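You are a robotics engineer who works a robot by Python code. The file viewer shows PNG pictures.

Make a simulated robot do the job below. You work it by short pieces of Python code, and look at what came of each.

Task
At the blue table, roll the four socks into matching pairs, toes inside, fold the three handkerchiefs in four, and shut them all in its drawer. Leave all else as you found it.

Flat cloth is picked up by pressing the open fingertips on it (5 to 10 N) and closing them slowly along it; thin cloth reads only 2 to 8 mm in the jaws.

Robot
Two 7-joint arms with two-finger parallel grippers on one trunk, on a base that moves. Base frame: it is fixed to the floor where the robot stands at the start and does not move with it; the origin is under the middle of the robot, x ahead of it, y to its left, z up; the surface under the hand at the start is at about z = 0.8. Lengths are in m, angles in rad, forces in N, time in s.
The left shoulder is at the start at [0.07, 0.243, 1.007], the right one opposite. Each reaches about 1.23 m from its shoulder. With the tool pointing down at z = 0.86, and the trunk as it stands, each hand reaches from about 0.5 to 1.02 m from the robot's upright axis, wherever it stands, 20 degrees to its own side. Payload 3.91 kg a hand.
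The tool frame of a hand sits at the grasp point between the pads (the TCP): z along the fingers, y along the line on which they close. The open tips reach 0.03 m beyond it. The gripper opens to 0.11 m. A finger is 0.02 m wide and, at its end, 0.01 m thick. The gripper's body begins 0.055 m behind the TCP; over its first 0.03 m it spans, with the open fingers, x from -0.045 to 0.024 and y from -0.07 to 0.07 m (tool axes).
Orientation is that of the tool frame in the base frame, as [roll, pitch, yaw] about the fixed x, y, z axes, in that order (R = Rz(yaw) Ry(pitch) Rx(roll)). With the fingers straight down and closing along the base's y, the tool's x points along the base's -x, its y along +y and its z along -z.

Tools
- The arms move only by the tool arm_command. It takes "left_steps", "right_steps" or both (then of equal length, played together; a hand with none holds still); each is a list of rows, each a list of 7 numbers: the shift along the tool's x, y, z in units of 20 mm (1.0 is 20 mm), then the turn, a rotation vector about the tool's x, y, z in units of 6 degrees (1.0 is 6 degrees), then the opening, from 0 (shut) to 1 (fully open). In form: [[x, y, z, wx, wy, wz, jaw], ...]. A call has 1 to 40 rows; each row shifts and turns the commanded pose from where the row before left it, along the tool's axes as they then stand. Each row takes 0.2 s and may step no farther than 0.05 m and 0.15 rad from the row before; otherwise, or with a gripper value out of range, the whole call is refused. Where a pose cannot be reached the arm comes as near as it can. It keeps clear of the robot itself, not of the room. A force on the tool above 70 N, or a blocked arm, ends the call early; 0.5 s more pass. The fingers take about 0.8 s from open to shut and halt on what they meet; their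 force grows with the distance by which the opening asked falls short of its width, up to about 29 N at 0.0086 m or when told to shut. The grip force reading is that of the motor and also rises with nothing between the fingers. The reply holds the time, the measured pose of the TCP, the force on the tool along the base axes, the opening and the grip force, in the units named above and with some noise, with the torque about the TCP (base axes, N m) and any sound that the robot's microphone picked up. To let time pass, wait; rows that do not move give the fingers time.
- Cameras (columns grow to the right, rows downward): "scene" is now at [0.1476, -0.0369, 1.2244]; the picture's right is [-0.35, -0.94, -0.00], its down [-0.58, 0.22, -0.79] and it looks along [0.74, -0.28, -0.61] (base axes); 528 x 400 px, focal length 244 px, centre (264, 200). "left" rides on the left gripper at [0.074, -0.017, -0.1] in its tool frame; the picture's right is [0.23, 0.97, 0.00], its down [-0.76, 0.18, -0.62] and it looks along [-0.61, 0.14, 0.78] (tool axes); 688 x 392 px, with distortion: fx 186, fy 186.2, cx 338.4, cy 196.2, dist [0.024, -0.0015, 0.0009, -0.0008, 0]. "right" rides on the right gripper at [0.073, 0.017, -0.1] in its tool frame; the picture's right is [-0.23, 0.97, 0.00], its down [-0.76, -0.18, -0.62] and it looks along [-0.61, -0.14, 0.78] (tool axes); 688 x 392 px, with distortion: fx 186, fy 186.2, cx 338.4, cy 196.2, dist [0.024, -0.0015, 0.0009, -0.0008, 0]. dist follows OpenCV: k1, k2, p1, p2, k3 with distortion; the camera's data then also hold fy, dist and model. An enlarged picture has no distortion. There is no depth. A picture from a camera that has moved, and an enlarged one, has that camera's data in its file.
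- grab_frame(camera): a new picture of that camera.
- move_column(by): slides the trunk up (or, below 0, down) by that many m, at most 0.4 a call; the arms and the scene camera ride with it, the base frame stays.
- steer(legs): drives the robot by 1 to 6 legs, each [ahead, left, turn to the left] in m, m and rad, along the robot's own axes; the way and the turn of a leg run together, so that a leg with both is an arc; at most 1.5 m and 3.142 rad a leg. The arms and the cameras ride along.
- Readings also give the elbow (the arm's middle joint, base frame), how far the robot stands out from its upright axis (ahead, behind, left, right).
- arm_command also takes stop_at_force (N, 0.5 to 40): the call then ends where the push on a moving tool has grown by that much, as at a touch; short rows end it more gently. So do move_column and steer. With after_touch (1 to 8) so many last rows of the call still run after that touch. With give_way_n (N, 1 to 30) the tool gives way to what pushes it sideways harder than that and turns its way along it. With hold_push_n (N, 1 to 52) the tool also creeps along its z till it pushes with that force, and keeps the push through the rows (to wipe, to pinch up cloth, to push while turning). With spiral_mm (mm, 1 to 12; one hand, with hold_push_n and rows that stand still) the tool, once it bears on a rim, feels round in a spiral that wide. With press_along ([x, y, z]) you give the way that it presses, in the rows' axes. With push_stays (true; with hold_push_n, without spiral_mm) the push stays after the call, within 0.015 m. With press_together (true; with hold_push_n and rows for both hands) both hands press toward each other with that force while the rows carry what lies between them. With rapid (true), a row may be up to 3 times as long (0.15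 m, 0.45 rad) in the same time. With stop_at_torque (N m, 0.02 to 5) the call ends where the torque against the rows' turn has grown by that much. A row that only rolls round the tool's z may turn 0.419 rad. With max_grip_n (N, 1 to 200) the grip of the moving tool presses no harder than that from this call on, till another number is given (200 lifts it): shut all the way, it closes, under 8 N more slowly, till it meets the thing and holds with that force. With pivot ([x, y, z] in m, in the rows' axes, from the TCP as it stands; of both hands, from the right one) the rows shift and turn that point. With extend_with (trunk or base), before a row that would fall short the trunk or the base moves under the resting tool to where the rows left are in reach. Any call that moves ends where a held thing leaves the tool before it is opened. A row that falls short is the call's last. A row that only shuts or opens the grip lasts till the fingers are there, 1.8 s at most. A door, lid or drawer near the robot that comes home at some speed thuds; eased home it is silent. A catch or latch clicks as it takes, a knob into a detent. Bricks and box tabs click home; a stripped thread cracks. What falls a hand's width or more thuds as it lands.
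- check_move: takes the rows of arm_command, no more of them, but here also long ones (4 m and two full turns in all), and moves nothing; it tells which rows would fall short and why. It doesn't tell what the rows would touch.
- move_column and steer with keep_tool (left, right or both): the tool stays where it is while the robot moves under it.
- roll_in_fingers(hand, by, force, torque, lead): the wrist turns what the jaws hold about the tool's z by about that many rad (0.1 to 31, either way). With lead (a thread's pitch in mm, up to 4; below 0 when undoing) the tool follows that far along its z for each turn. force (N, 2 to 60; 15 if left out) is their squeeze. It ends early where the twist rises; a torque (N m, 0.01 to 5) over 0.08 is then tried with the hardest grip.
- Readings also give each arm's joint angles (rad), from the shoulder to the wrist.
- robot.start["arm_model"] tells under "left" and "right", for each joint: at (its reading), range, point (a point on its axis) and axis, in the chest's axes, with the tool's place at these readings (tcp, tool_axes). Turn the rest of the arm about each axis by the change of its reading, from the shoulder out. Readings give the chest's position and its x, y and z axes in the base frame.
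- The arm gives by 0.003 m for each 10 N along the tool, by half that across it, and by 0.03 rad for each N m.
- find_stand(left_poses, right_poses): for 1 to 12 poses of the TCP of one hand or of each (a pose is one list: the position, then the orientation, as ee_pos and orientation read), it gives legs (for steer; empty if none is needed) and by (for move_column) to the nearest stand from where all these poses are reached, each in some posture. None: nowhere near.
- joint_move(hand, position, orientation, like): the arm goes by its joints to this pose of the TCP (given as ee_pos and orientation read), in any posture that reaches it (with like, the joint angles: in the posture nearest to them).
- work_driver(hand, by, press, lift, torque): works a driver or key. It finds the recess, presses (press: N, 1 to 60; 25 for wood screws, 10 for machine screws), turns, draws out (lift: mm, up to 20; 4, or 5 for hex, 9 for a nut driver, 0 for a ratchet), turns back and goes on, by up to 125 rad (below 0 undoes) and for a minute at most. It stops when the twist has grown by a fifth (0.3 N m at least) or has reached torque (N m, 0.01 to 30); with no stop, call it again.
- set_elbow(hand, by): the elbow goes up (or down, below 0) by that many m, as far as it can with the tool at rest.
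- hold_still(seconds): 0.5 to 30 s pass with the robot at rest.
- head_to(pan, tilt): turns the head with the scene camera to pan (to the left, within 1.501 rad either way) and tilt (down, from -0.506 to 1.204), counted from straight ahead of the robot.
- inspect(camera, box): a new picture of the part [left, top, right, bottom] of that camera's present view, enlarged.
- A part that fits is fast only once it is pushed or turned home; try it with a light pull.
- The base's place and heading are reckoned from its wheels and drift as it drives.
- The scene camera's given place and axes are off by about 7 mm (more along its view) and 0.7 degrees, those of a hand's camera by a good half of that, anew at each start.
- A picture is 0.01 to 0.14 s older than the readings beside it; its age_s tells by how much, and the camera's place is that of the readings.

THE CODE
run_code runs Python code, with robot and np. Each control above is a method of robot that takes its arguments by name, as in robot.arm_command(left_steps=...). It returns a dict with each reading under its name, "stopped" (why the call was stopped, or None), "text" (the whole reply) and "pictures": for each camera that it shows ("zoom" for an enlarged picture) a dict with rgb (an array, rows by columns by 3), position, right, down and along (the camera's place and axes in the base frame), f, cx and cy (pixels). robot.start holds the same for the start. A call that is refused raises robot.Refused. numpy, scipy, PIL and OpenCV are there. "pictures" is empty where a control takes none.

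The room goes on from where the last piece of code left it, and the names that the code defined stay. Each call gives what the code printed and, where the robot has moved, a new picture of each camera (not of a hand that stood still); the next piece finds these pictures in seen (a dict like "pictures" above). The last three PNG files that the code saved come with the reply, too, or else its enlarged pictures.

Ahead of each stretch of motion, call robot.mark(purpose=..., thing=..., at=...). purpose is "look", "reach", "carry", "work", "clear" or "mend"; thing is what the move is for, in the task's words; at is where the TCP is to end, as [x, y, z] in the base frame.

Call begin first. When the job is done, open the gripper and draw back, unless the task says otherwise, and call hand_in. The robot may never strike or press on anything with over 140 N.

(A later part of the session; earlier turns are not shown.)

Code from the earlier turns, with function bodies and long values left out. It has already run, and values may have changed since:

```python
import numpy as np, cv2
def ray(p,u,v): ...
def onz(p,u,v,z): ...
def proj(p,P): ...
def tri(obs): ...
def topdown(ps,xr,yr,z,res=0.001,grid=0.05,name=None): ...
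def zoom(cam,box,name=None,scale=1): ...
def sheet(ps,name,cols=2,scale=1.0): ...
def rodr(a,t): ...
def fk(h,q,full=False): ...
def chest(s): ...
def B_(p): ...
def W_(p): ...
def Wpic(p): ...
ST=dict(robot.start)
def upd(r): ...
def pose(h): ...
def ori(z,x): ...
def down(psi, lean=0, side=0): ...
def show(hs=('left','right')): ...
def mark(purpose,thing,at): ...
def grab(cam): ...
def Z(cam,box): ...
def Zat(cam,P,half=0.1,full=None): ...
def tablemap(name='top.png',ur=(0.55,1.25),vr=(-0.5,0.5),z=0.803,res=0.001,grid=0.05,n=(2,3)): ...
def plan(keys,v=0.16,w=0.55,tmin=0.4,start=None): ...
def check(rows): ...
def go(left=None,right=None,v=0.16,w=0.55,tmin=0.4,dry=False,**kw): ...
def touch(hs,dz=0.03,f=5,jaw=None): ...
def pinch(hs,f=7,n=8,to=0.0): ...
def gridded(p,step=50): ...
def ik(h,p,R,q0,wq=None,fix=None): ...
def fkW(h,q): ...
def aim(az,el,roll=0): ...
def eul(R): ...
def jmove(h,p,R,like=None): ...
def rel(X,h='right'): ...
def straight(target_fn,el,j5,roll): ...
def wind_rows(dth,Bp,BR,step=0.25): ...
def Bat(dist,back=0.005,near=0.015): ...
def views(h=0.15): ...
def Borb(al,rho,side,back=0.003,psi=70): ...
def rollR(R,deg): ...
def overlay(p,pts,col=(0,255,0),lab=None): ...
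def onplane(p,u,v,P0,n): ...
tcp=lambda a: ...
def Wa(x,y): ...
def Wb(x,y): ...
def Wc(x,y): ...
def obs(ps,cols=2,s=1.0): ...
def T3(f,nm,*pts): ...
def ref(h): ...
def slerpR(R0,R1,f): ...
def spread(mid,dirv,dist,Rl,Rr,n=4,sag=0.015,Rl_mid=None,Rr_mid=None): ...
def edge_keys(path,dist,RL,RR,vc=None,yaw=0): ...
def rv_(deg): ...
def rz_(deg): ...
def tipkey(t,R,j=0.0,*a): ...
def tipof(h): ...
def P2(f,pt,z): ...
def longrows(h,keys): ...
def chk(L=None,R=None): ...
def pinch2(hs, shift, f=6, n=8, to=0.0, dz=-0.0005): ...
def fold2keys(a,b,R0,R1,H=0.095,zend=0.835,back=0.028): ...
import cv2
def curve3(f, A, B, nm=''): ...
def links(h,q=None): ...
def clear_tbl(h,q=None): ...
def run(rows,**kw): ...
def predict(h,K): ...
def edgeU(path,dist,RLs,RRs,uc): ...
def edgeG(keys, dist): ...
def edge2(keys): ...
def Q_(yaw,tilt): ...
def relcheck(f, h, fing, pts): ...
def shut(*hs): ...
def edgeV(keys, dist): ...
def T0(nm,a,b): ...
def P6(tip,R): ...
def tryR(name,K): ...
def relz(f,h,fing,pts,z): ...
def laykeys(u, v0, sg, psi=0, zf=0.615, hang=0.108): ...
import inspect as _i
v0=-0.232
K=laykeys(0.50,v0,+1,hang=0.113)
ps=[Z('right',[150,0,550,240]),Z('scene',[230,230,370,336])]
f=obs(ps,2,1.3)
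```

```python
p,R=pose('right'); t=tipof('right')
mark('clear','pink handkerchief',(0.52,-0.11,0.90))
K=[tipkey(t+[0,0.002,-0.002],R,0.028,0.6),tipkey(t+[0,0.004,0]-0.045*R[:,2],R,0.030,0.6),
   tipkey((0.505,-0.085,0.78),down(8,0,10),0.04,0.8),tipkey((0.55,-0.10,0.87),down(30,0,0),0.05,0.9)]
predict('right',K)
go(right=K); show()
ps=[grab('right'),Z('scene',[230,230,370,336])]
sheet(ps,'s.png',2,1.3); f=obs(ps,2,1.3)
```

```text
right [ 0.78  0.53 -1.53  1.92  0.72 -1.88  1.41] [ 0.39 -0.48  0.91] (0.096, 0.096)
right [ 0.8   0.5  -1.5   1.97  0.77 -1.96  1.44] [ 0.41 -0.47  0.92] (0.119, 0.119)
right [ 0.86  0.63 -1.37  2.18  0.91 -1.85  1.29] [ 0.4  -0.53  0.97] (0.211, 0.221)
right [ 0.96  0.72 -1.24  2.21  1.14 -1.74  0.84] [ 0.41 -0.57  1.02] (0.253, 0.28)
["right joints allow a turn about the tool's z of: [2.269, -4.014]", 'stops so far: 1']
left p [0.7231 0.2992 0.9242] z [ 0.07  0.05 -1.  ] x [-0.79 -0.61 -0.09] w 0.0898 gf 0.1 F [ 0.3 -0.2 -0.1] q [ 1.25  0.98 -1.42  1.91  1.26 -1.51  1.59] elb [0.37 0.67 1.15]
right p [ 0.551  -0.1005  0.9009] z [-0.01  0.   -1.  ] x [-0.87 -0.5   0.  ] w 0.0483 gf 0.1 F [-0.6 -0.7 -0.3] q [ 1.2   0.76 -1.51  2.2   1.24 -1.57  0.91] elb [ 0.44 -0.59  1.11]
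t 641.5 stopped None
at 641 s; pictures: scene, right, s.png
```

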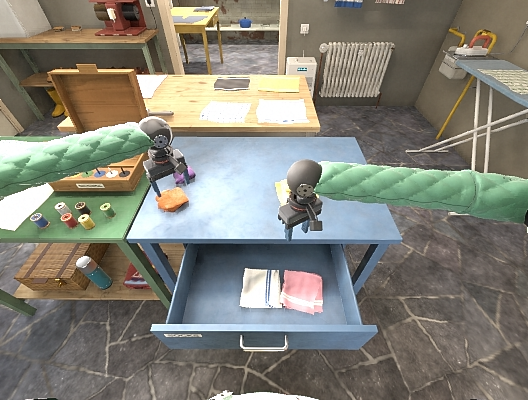

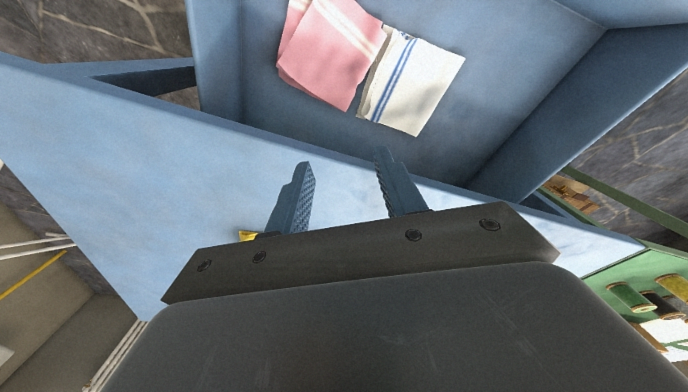

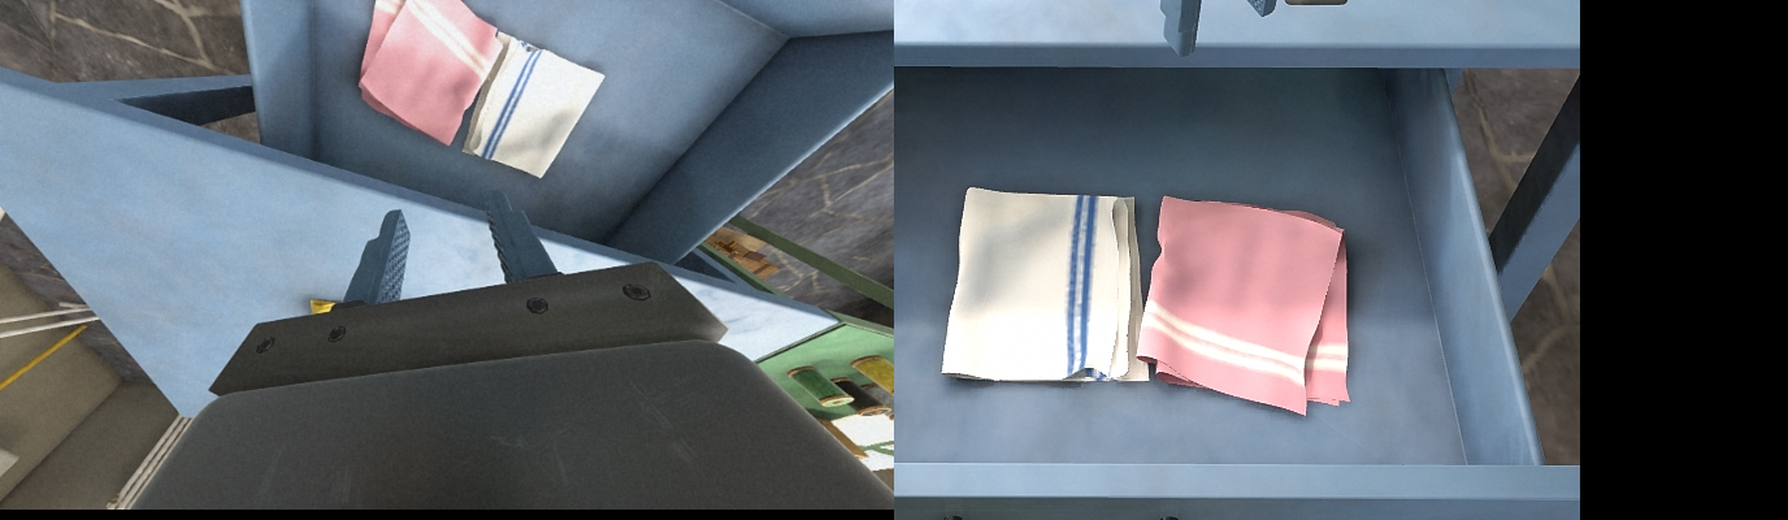

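```python
ps=[Z('scene',[272,262,332,322]),Z('right',[260,0,400,125])]
sheet(ps,'s.png',2,1.3); f=obs(ps,2,1.3)
```

```text
at 641 s; pictures: s.png
```

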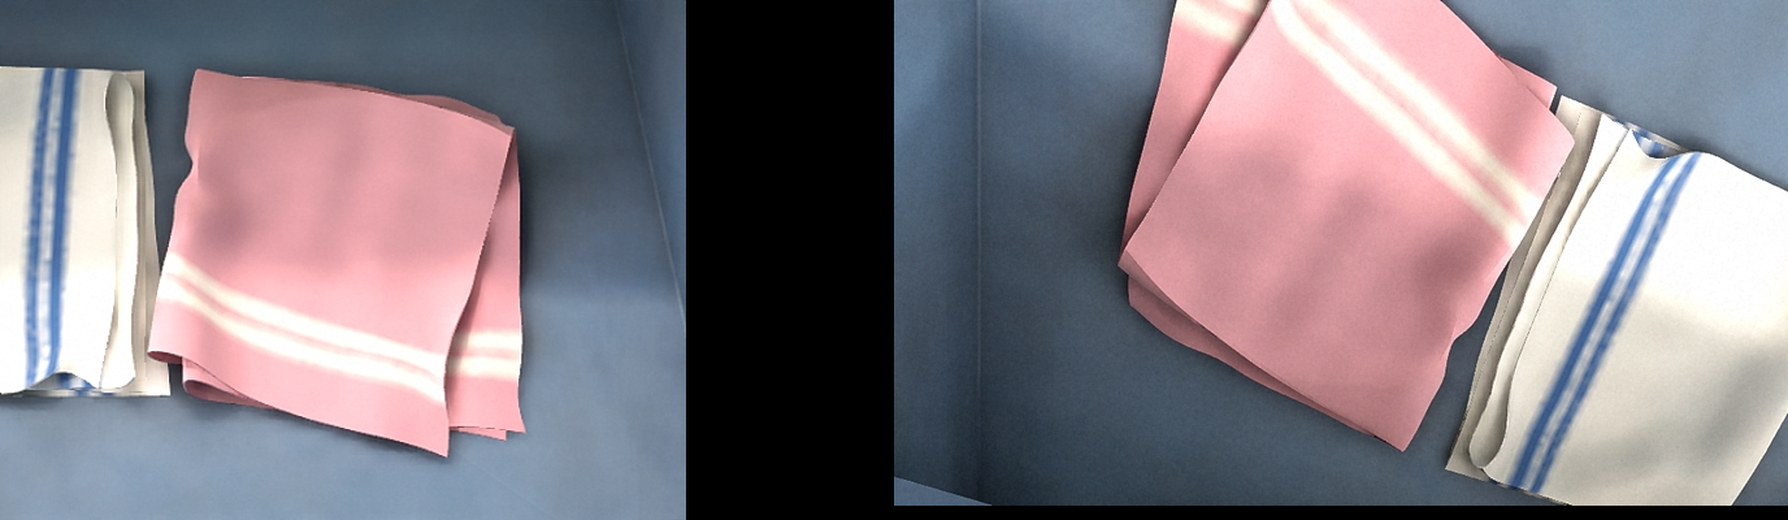

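```python
for n,pt,z in [('top nr',(447,457),0.625),('2nd nr',(524,432),0.621),('3rd nr',(507,440),0.618),('far l',(197,70),0.622),('far r',(515,128),0.625),('near l',(148,353),0.63),('inner near l',(185,390),0.622)]:
    pic,x,y=f(pt)[0]; print(n,np.round(onz(pic,x,y,z),4))
```

```text
top nr [ 0.4092 -0.1673  0.625 ]
2nd nr [ 0.4195 -0.1989  0.621 ]
3rd nr [ 0.4176 -0.1926  0.618 ]
far l [ 0.5697 -0.0838  0.622 ]
far r [ 0.5409 -0.2154  0.625 ]
near l [ 0.4467 -0.0562  0.63  ]
inner near l [ 0.4355 -0.0703  0.622 ]
at 641 s; pictures: none, as the robot has not moved
```

```python
RY=down(94,0,-4)
K=[tipkey((0.70,-0.125,0.885),down(60,0,0),0.052,1.0),tipkey((0.845,-0.13,0.86),RY,0.055,1.1)]
predict('right',K)
mark('reach','yellow handkerchief',(0.85,-0.125,0.832))
go(right=K); show()
ps=[grab('right'),Z('scene',[262,165,332,225]),Z('right',[250,30,600,260])]
sheet(ps,'s.png',2,1.3); f=obs(ps,2,1.3)
```

```text
right [ 1.29  0.71 -1.5   1.9   1.33 -1.52  0.13] [ 0.47 -0.57  1.14] (0.311, 0.311)
right [ 1.32  0.55 -1.51  1.45  1.41 -1.52 -0.74] [ 0.52 -0.49  1.14] (0.287, 0.287)
["right joints allow a turn about the tool's z of: [3.84, -2.094]", 'stops so far: 1']
left p [0.7233 0.2991 0.9241] z [ 0.07  0.05 -1.  ] x [-0.79 -0.61 -0.09] w 0.0898 gf 0.0 F [ 0.  -0.3 -0.1] q [ 1.25  0.98 -1.42  1.92  1.26 -1.52  1.6 ] elb [0.37 0.67 1.16]
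right p [ 0.8478 -0.1287  0.89  ] z [-0.07 -0.01 -1.  ] x [ 0.08 -1.    0.  ] w 0.0542 gf 0.1 F [-0.8 -0.8 -0.3] q [ 1.34  0.55 -1.53  1.46  1.43 -1.51 -0.74] elb [ 0.52 -0.5   1.15]
t 644.0 stopped None
at 644 s; pictures: scene, right, s.png
```

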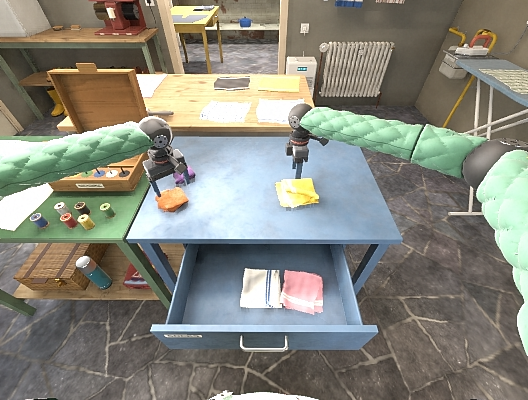

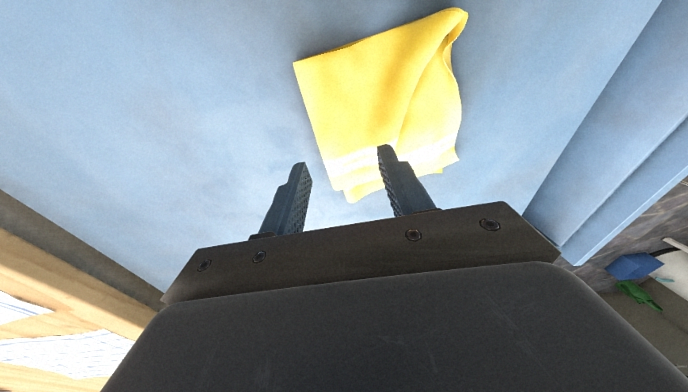

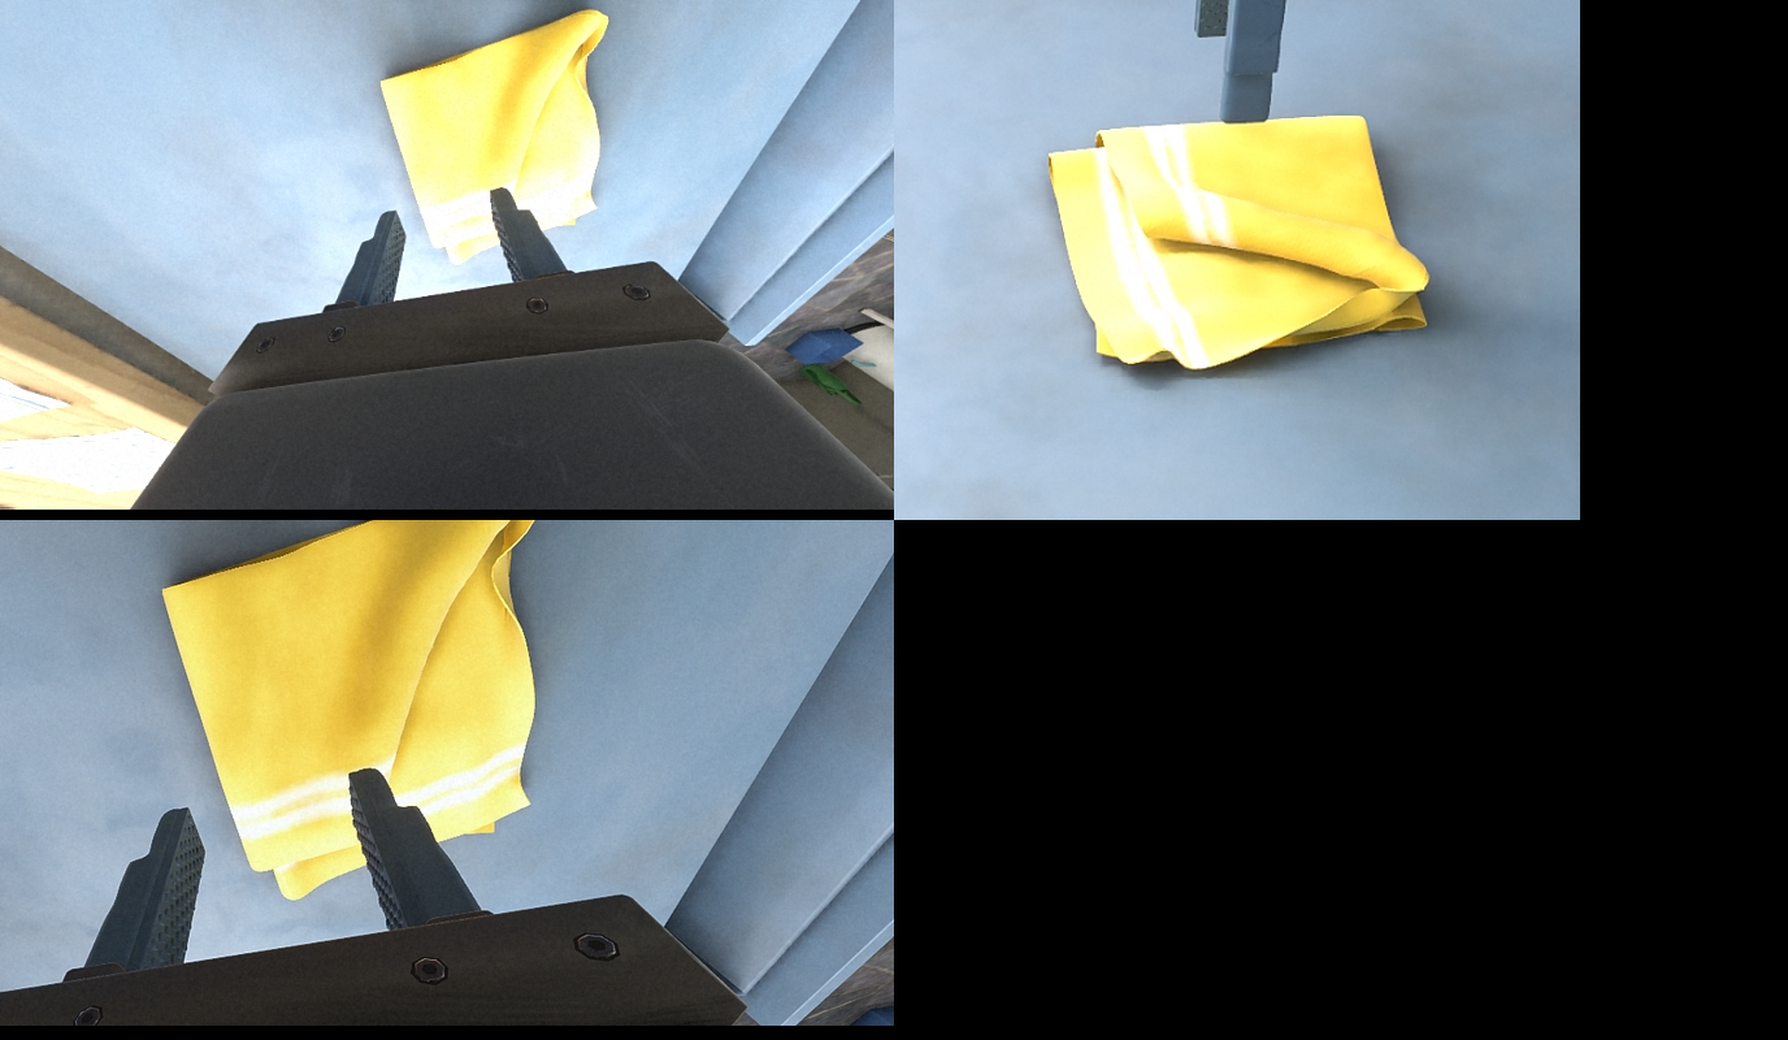

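```python
T3(f,'outer spine R',(165,590),(1365,117))
T3(f,'outer spine L',(252,868),(1098,133))
T3(f,'inner spine L',(287,897),(1050,155))
T3(f,'2nd corner',(529,803),(1135,362))
T3(f,'3rd corner',(494,831),(1098,351))
T3(f,'ridge R',(606,18),(1428,278))
for n,pt,z in [('ridge L',(1147,236),0.815),('ridge M',(1260,255),0.818),('ridge R',(1380,287),0.82)]:
    pic,x,y=f(pt)[0]; print(n,np.round(onz(pic,x,y,z),4))
for pt in [(392,770),(415,690),(440,625),(480,560)]:
    pic,x,y=f((pt[0],pt[1]))[0]; print(pt,np.round(onz(pic,x,y,0.817),4))
for pt in [(165,590),(200,705),(230,800),(252,868)]:
    pic,x,y=f((pt[0],pt[1]))[0]; print('spine',pt,np.round(onz(pic,x,y,0.807),4))
```

```text
outer spine R [ 0.8656 -0.1976  0.8141] [0.7 0.7]
outer spine L [ 0.8567 -0.0741  0.812 ] [1. 1.]
inner spine L [ 0.8408 -0.0513  0.813 ] [1. 1.]
2nd corner [ 0.7145 -0.0833  0.8121] [2.8 2.8]
3rd corner [ 0.726  -0.0677  0.8072] [1.4 1.4]
ridge R [ 0.7477 -0.2048  0.8289] [0.4 0.4]
ridge L [ 0.7874 -0.0908  0.815 ]
ridge M [ 0.7725 -0.138   0.818 ]
ridge R [ 0.7512 -0.1861  0.82  ]
(392, 770) [ 0.7851 -0.1189  0.817 ]
(415, 690) [ 0.777  -0.1512  0.817 ]
(440, 625) [ 0.7692 -0.1724  0.817 ]
(480, 560) [ 0.7574 -0.1897  0.817 ]
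spine (165, 590) [ 0.8663 -0.1982  0.807 ]
spine (200, 705) [ 0.8636 -0.158   0.807 ]
spine (230, 800) [ 0.86   -0.1133  0.807 ]
spine (252, 868) [ 0.8565 -0.0717  0.807 ]
at 644 s; pictures: none, as the robot has not moved
```

```python
RY=down(94,0,-4)
go(right=[tipkey((0.849,-0.146,0.822),RY,0.046,0.7)])
touch(['right'],0.026,3); print(tipof('right'))
ps=[Z('right',[250,30,600,260]),Z('scene',[262,165,332,225])]
sheet(ps,'s.png',2,1.3); f=obs(ps,2,1.3); show()
```

```text
["right joints allow a turn about the tool's z of: [3.84, -2.094]", 'stops so far: 1']
["right joints allow a turn about the tool's z of: [3.84, -2.094]", 'stops so far: 1', "stopped in row 7 (right hand): the force on the tool changed by as much as was asked; the commanded pose now lies on the row's line, as far along as the tool got"]
[ 0.84900951 -0.14605523  0.80196256]
left p [0.7234 0.2991 0.924 ] z [ 0.07  0.05 -1.  ] x [-0.79 -0.61 -0.09] w 0.0898 gf 0.1 F [-0.1 -0.3 -0.1] q [ 1.25  0.98 -1.42  1.91  1.26 -1.51  1.6 ] elb [0.37 0.67 1.16]
right p [ 0.8509 -0.1459  0.8319] z [-0.06 -0.   -1.  ] x [ 0.07 -1.    0.  ] w 0.0454 gf 0.5 F [ 0.  -0.7  0.3] q [ 1.29  0.55 -1.56  1.41  1.39 -1.44 -0.77] elb [ 0.51 -0.5   1.12]
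t 647.4 stopped stopped in row 7 (right hand): the force on the tool changed by as much as was asked; the commanded pose now lies on the row's line, as far along as the tool got
at 647 s; pictures: scene, right, s.png
```

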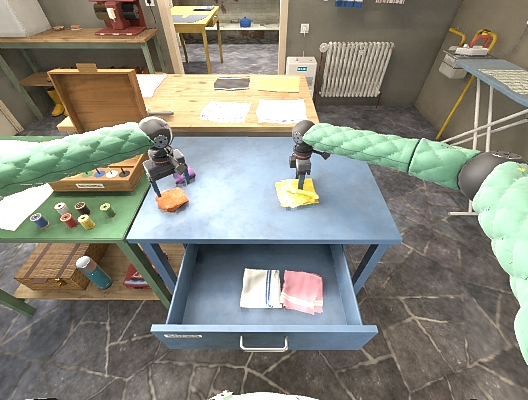

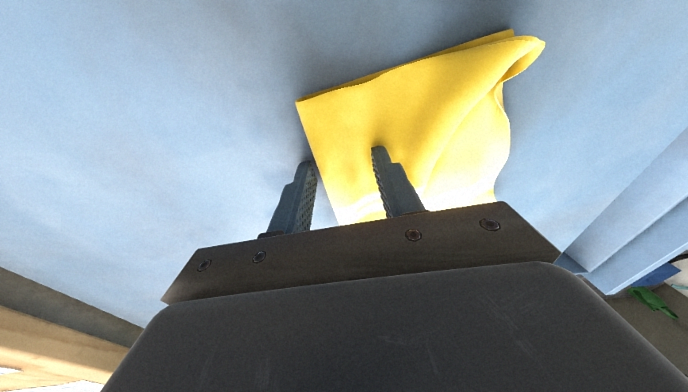

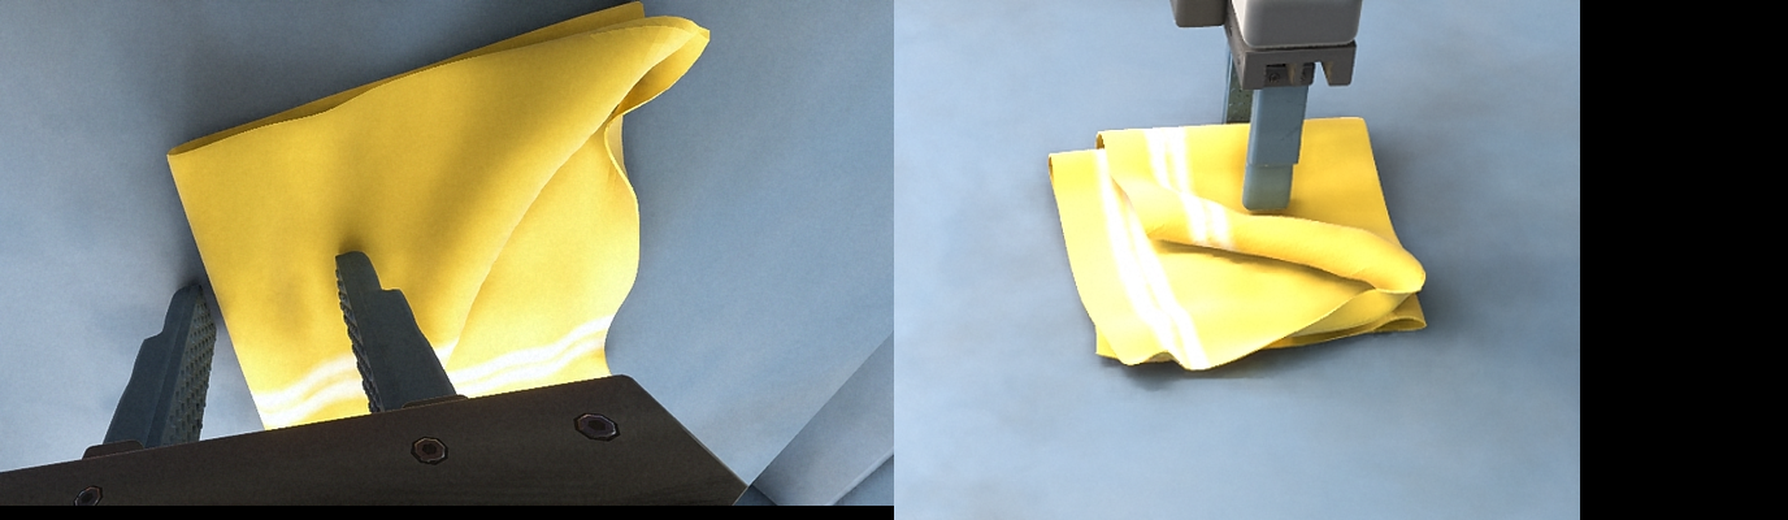

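```python
pinch2(['right'],{'right':(-0.014,-0.001,0)},f=6.5,n=7,dz=-0.001); show()
t=tipof('right'); print(t)
ps=[Z('right',[250,30,600,260])]
if ST['right_opening'] if 'right_opening' in ST else True:
    pass
sheet(ps,'s.png',2,1.3)
print([k for k in ST if 'right' in k])
```

```text
["right joints allow a turn about the tool's z of: [3.84, -2.094]", 'stops so far: 1']
left p [0.7231 0.2992 0.9243] z [ 0.07  0.05 -1.  ] x [-0.79 -0.61 -0.09] w 0.0898 gf 0.1 F [ 0.  -0.4  0. ] q [ 1.25  0.98 -1.42  1.91  1.26 -1.51  1.6 ] elb [0.37 0.67 1.16]
right p [ 0.8372 -0.1471  0.832 ] z [-0.07 -0.   -1.  ] x [ 0.06 -1.   -0.  ] w 0.0107 gf 29.7 F [ 1.2 -1.6  7.6] q [ 1.28  0.57 -1.55  1.45  1.39 -1.44 -0.75] elb [ 0.5  -0.51  1.12]
t 649.8 stopped None
[ 0.83518952 -0.14708725  0.80206673]
['right_ee_pos', 'right_orientation', 'right_force', 'right_moment', 'right_grip_width', 'right_grasp_force', 'right_joint angles', 'right_elbow', 'right_mean force', "right joints allow a turn about the tool's z of", 'stopped in row 4 (right hand)', 'stopped in row 3 (right hand)', 'the right forearm leant on something, up to 26 N', 'stopped in row 5 (right hand)', 'the right forearm leant on something, up to 9 N', 'the right forearm leant on something, up to 4 N', 'the right forearm leant on something, up to 7 N', 'stopped in row 22 (right hand)', 'stopped in row 7 (right hand)']
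at 650 s; pictures: scene, right, s.png
```

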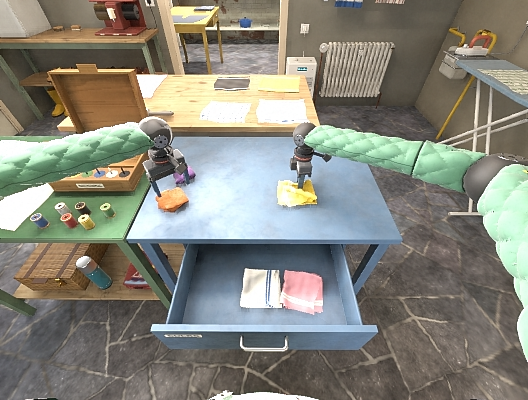

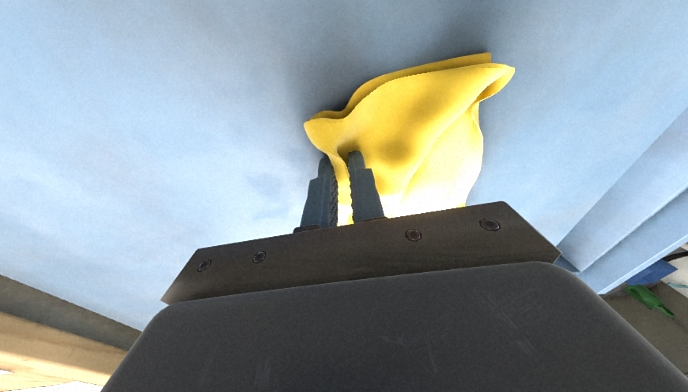

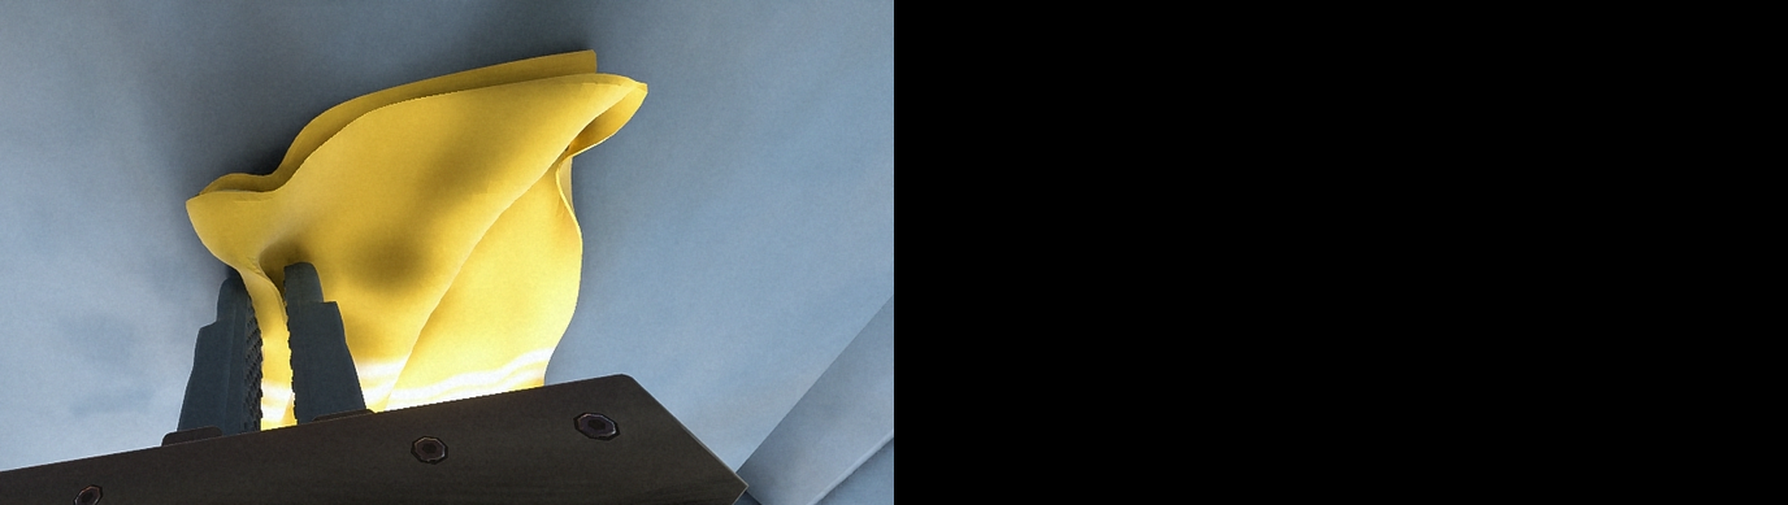

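```python
K=[tipkey(t+[0,0,0.006],RY,0,0.4),tipkey((0.81,-0.145,0.88),down(94,0,-2),0,0.8),tipkey((0.78,-0.125,0.965),down(85,0,0),0,0.8)]
mark('carry','yellow handkerchief',(0.50,0.10,0.66))
go(right=K); show()
ps=[Z('right',[230,30,500,260]),Z('scene',[250,125,350,225])]
sheet(ps,'s.png',2,1.3); f=obs(ps,2,1.3)
```

```text
["right joints allow a turn about the tool's z of: [3.491, -2.443]", 'stops so far: 1']
left p [0.7234 0.2991 0.924 ] z [ 0.07  0.05 -1.  ] x [-0.79 -0.61 -0.09] w 0.0898 gf 0.1 F [ 0.3 -0.3 -0.2] q [ 1.25  0.98 -1.42  1.91  1.26 -1.51  1.6 ] elb [0.37 0.67 1.16]
right p [ 0.7782 -0.1245  0.9921] z [ 0. -0. -1.] x [-0.09 -1.    0.  ] w 0.0102 gf 28.6 F [-0.7 -0.5 -1. ] q [ 1.42  0.65 -1.48  1.74  1.44 -1.58 -0.41] elb [ 0.5  -0.55  1.19]
t 652.3 stopped None
at 653 s; pictures: scene, right, s.png
```

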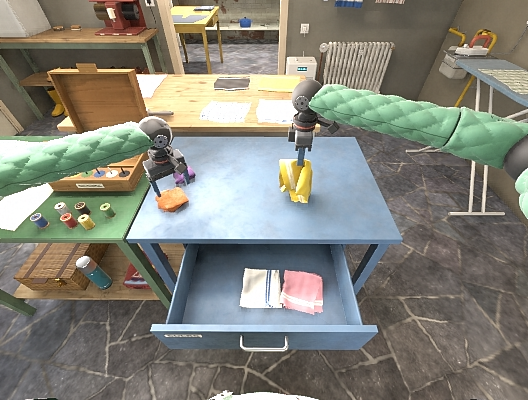

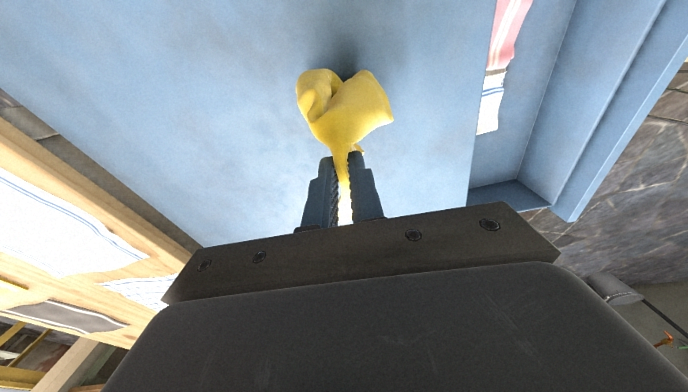

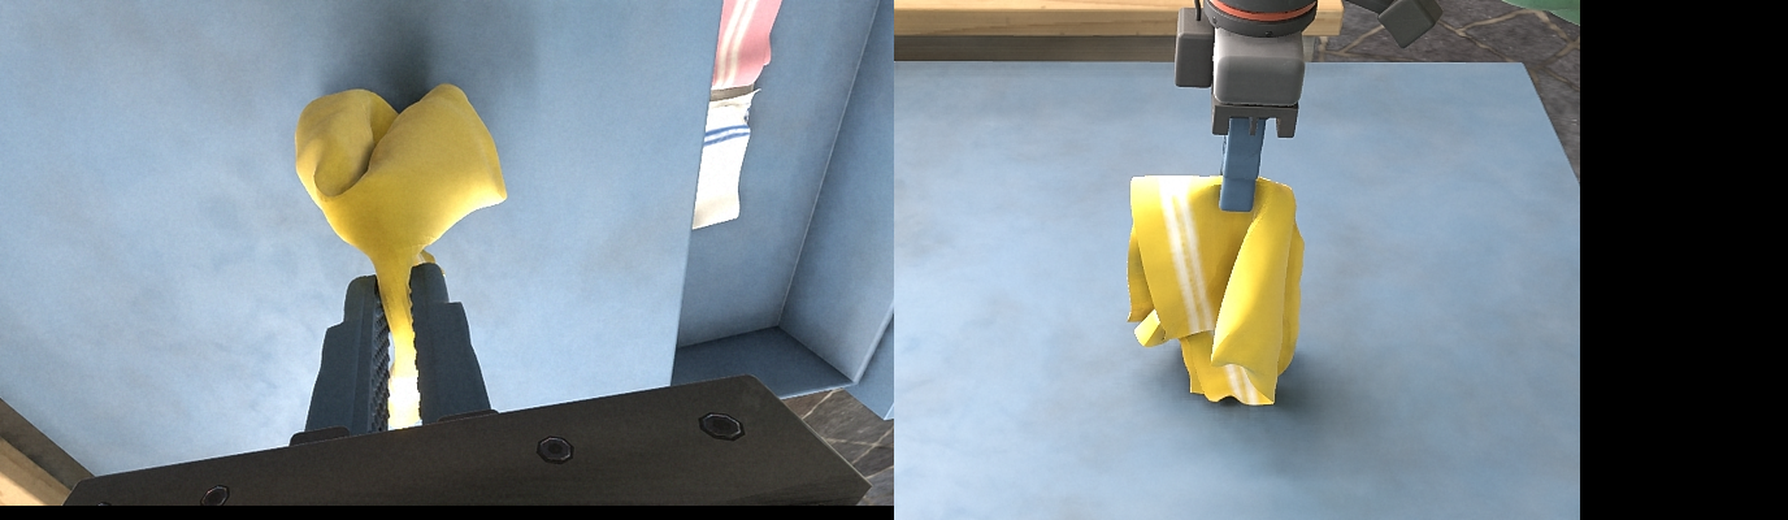

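```python
ps=[Z('scene',[268,152,324,208]),Z('right',[280,55,410,175]),grab('left')]
sheet(ps,'s.png',2,1.3); f=obs(ps,2,1.3)
for P in [(0.78,-0.125,0.9)]:
    pass
```

```text
at 653 s; pictures: s.png
```

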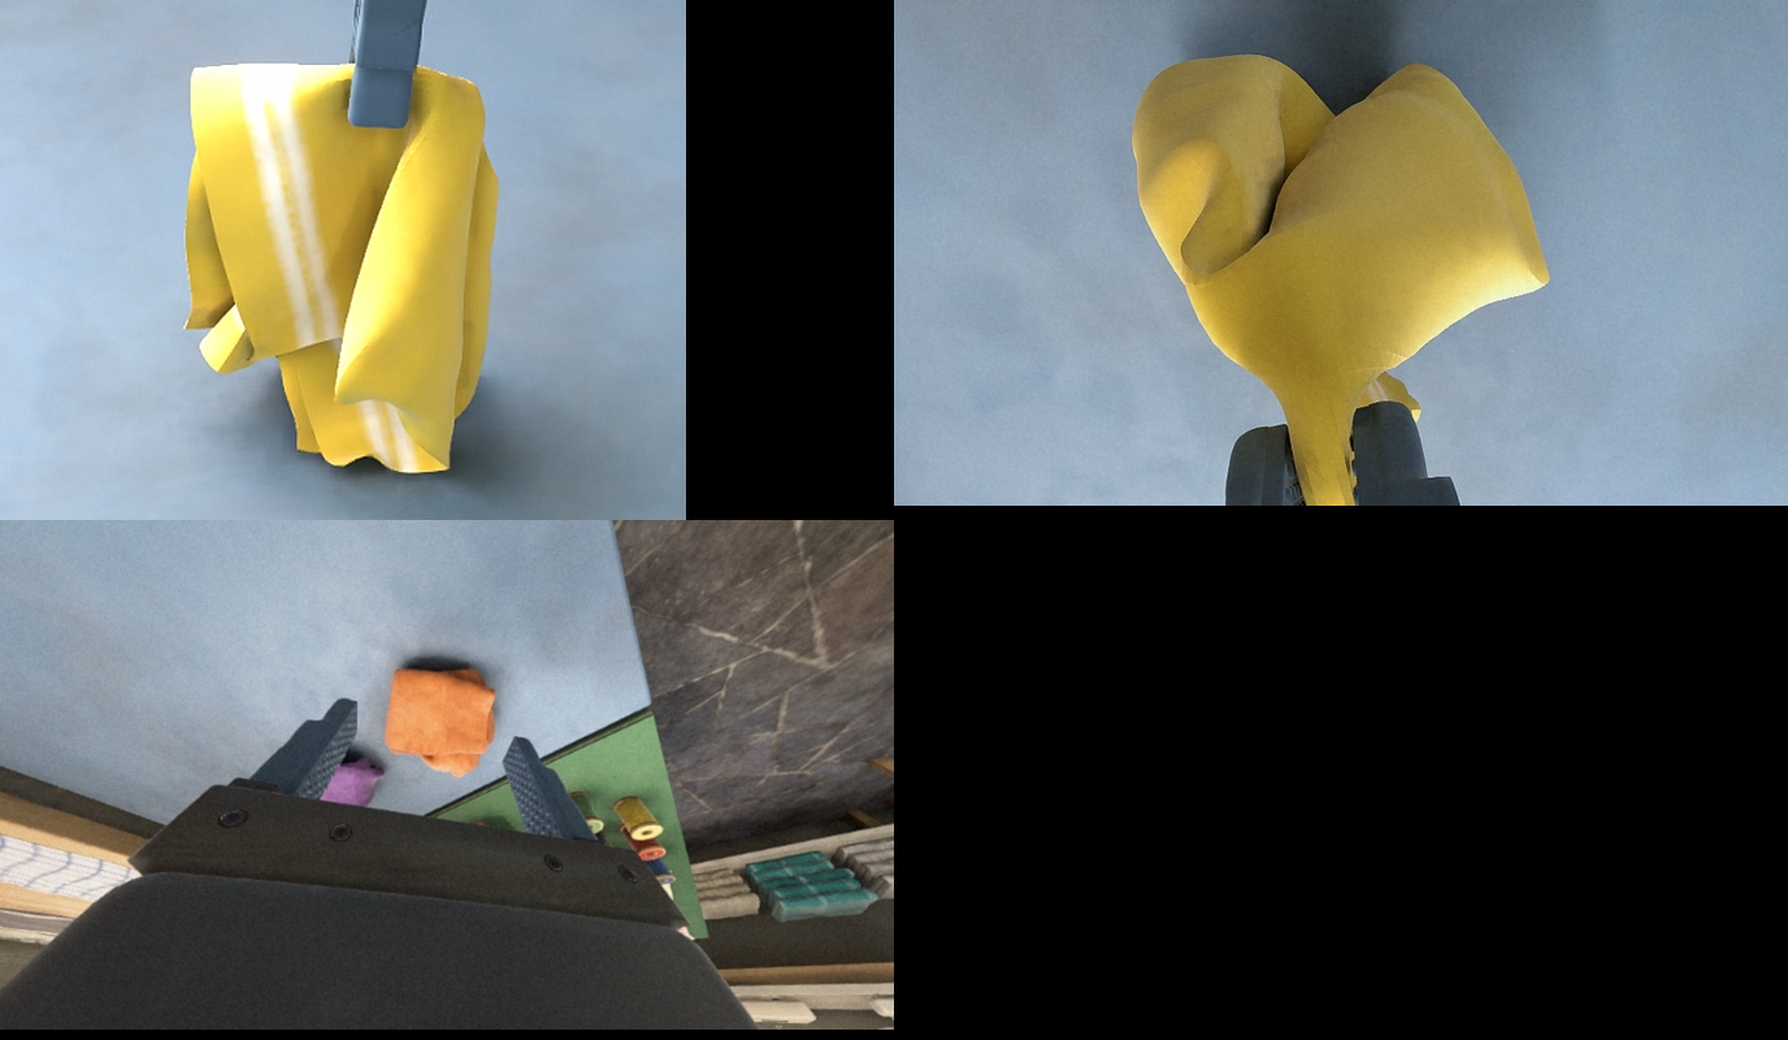

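```python
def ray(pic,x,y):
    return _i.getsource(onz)
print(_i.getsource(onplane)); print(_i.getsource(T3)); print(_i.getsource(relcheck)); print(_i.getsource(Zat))
for n,pt in [('inner end',(212,360)),('outer end',(193,70)),('Q4 corner',(186,328)),('Q1 corner',(258,358)),('bottom',(400,470)),('C',(478,88)),('tips',(380,127))]:
    pic,x,y=f(pt)[0]
    print(n,[np.round(onplane(pic,x,y,np.array([u,0,0]),np.array([1.,0,0])),3) for u in (0.76,0.78,0.80)])
```

```text
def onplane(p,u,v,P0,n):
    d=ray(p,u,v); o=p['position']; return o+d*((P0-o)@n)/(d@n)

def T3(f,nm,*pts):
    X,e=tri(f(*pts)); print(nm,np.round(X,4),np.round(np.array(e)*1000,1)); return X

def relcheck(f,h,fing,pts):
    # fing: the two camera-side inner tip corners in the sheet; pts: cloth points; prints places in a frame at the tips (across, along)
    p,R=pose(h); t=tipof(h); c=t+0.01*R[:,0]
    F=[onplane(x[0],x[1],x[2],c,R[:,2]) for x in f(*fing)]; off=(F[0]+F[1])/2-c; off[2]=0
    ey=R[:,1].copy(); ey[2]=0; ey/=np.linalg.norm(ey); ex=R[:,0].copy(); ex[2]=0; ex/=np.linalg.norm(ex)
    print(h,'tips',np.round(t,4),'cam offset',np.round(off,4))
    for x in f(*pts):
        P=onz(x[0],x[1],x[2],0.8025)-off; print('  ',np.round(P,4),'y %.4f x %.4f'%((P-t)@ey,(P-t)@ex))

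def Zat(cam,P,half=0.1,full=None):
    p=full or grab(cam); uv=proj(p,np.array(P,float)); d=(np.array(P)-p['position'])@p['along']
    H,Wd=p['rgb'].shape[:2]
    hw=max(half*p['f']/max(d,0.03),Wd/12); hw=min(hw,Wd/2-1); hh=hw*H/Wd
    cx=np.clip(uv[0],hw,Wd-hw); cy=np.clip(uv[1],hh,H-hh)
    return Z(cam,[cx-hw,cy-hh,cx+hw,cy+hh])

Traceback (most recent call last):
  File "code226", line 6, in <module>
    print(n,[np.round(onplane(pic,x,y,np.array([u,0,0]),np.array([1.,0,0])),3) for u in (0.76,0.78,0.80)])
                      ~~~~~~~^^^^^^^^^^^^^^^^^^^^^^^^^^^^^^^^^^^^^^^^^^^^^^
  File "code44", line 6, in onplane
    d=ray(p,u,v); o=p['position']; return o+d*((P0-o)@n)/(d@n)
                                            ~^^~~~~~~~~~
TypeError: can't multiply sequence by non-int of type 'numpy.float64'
at 653 s; pictures: none, as the robot has not moved
```

```python
import linecache
def ray(p,u,v):
    if 'dist' in p and p.get('dist') is not None:
        K=np.array([[p['f'],0,p['cx']],[0,p.get('fy',p['f']),p['cy']],[0,0,1]])
        xy=cv2.undistortPoints(np.array([[[u,v]]],float),K,np.array(p['dist'],float))[0,0]
    else:
        xy=((u-p['cx'])/p['f'],(v-p['cy'])/p['f'])
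    d=np.array(p['along'])+xy[0]*np.array(p['right'])+xy[1]*np.array(p['down'])
    return d/np.linalg.norm(d)
for n,pt in [('inner end',(212,360)),('outer end',(193,70)),('Q4 corner',(186,328)),('Q1 corner',(258,358)),('bottom',(400,470)),('C',(478,88)),('tips',(380,127))]:
    pic,x,y=f(pt)[0]
    print(n,[np.round(onplane(pic,x,y,np.array([u,0,0]),np.array([1.,0,0])),3) for u in (0.76,0.78,0.80)])
print(tipof('right'))
T3(f,'cone tip',(337,400),(1548,282))
T3(f,'Q1 corner',(258,358),(1420,415))
```

```text
inner end [array([ 0.76, -0.07,  0.85]), array([ 0.78 , -0.072,  0.83 ]), array([ 0.8  , -0.074,  0.811])]
outer end [array([ 0.76 , -0.056,  0.988]), array([ 0.78 , -0.058,  0.973]), array([ 0.8  , -0.059,  0.958])]
Q4 corner [array([ 0.76 , -0.059,  0.867]), array([ 0.78 , -0.061,  0.848]), array([ 0.8  , -0.063,  0.829])]
Q1 corner [array([ 0.76 , -0.088,  0.851]), array([ 0.78 , -0.091,  0.831]), array([ 0.8  , -0.093,  0.812])]
bottom [array([ 0.76 , -0.15 ,  0.787]), array([ 0.78 , -0.155,  0.765]), array([ 0.8  , -0.159,  0.744])]
C [array([ 0.76 , -0.155,  0.98 ]), array([ 0.78 , -0.16 ,  0.965]), array([ 0.8  , -0.165,  0.949])]
tips [array([ 0.76 , -0.123,  0.963]), array([ 0.78 , -0.127,  0.947]), array([ 0.8  , -0.13 ,  0.931])]
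[ 0.77823973 -0.12465596  0.96210028]
cone tip [ 0.7152 -0.1123  0.8723] [0.3 0.3]
Q1 corner [ 0.7547 -0.0833  0.8595] [4.3 4.3]
at 653 s; pictures: none, as the robot has not moved
```

```python
RL=down(90,-72,0); print(np.round(RL,2))
KL=[(np.array([0.745,0.20,0.965]),down(65,-30,0),0.07,1.2),(np.array([0.772,0.035,0.965]),RL,0.05,1.4)]
KR=[tipkey((0.78,-0.125,1.01),down(88,0,0),0,1.2),tipkey((0.78,-0.125,1.05),down(90,0,0),0,1.4)]
predict('left',KL+[(np.array([0.772,-0.045,0.94]),RL),(np.array([0.78,-0.01,1.07]),down(90,-40,0)),(np.array([0.84,-0.01,0.84]),down(90,-40,-15))]); predict('right',KR)
print(go(left=KL,right=KR,dry=True)['text'])
```

```text
[[-0.   -1.   -0.  ]
 [-0.31  0.   -0.95]
 [ 0.95  0.   -0.31]]
left [ 1.18  0.87 -1.25  1.73  1.8  -1.42  1.93] [0.41 0.63 1.12] (0.32, 0.327)
left [ 0.87  0.69 -1.01  1.7   2.08 -0.85  2.04] [0.4  0.56 0.99] (0.194, 0.207)
left [ 0.89  0.58 -1.07  1.66  2.   -0.78  2.08] [0.43 0.51 0.97] (0.17, 0.185)
left [ 1.28  0.62 -1.24  1.74  1.7  -1.15  2.59] [0.5  0.53 1.13] (0.329, 0.343)
left [ 1.09  0.44 -1.27  1.28  1.83 -1.27  2.13] [0.51 0.44 1.03] (0.189, 0.188)
right [ 1.46  0.65 -1.46  1.74  1.48 -1.62 -0.46] [ 0.5  -0.54  1.21] (0.412, 0.418)
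right [ 1.5   0.65 -1.43  1.74  1.52 -1.66 -0.5 ] [ 0.5  -0.54  1.23] (0.432, 0.438)
13 rows; every row is in reach
every row is in reach
at 653 s; pictures: scene
```

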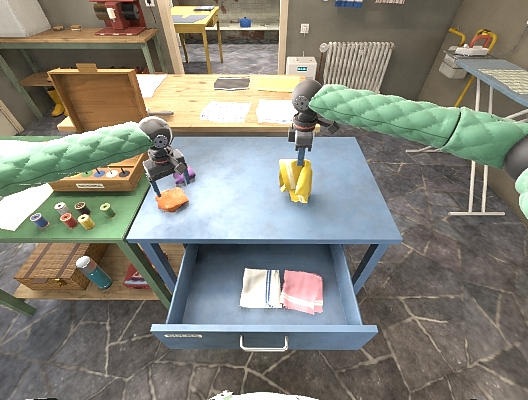

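```python
mark('mend','yellow handkerchief',(0.772,-0.045,0.94))
go(left=KL,right=KR); show()
ps=[grab('left'),Z('scene',[250,120,340,210]),Z('left',[240,20,460,220]),grab('right')]
sheet(ps,'s.png',2,1.3); f=obs(ps,2,1.3)
```

```text
["left joints allow a turn about the tool's z of: [5.061, -1.396]", "right joints allow a turn about the tool's z of: [3.491, -2.443]", 'stops so far: 1']
left p [0.772  0.035  0.9651] z [-0.   -0.95 -0.31] x [-0.   -0.31  0.95] w 0.0498 gf 0.1 F [ 0.3 -1.1 -0.2] q [ 0.88  0.7  -1.02  1.7   2.09 -0.85  2.03] elb [0.4  0.56 0.99]
right p [ 0.7803 -0.1255  1.0797] z [-0.  0. -1.] x [ 0. -1. -0.] w 0.0102 gf 29.3 F [-0.6 -0.4 -0.8] q [ 1.49  0.65 -1.42  1.74  1.52 -1.67 -0.5 ] elb [ 0.5  -0.55  1.23]
t 656.6 stopped None
at 657 s; pictures: scene, right, left, s.png
```

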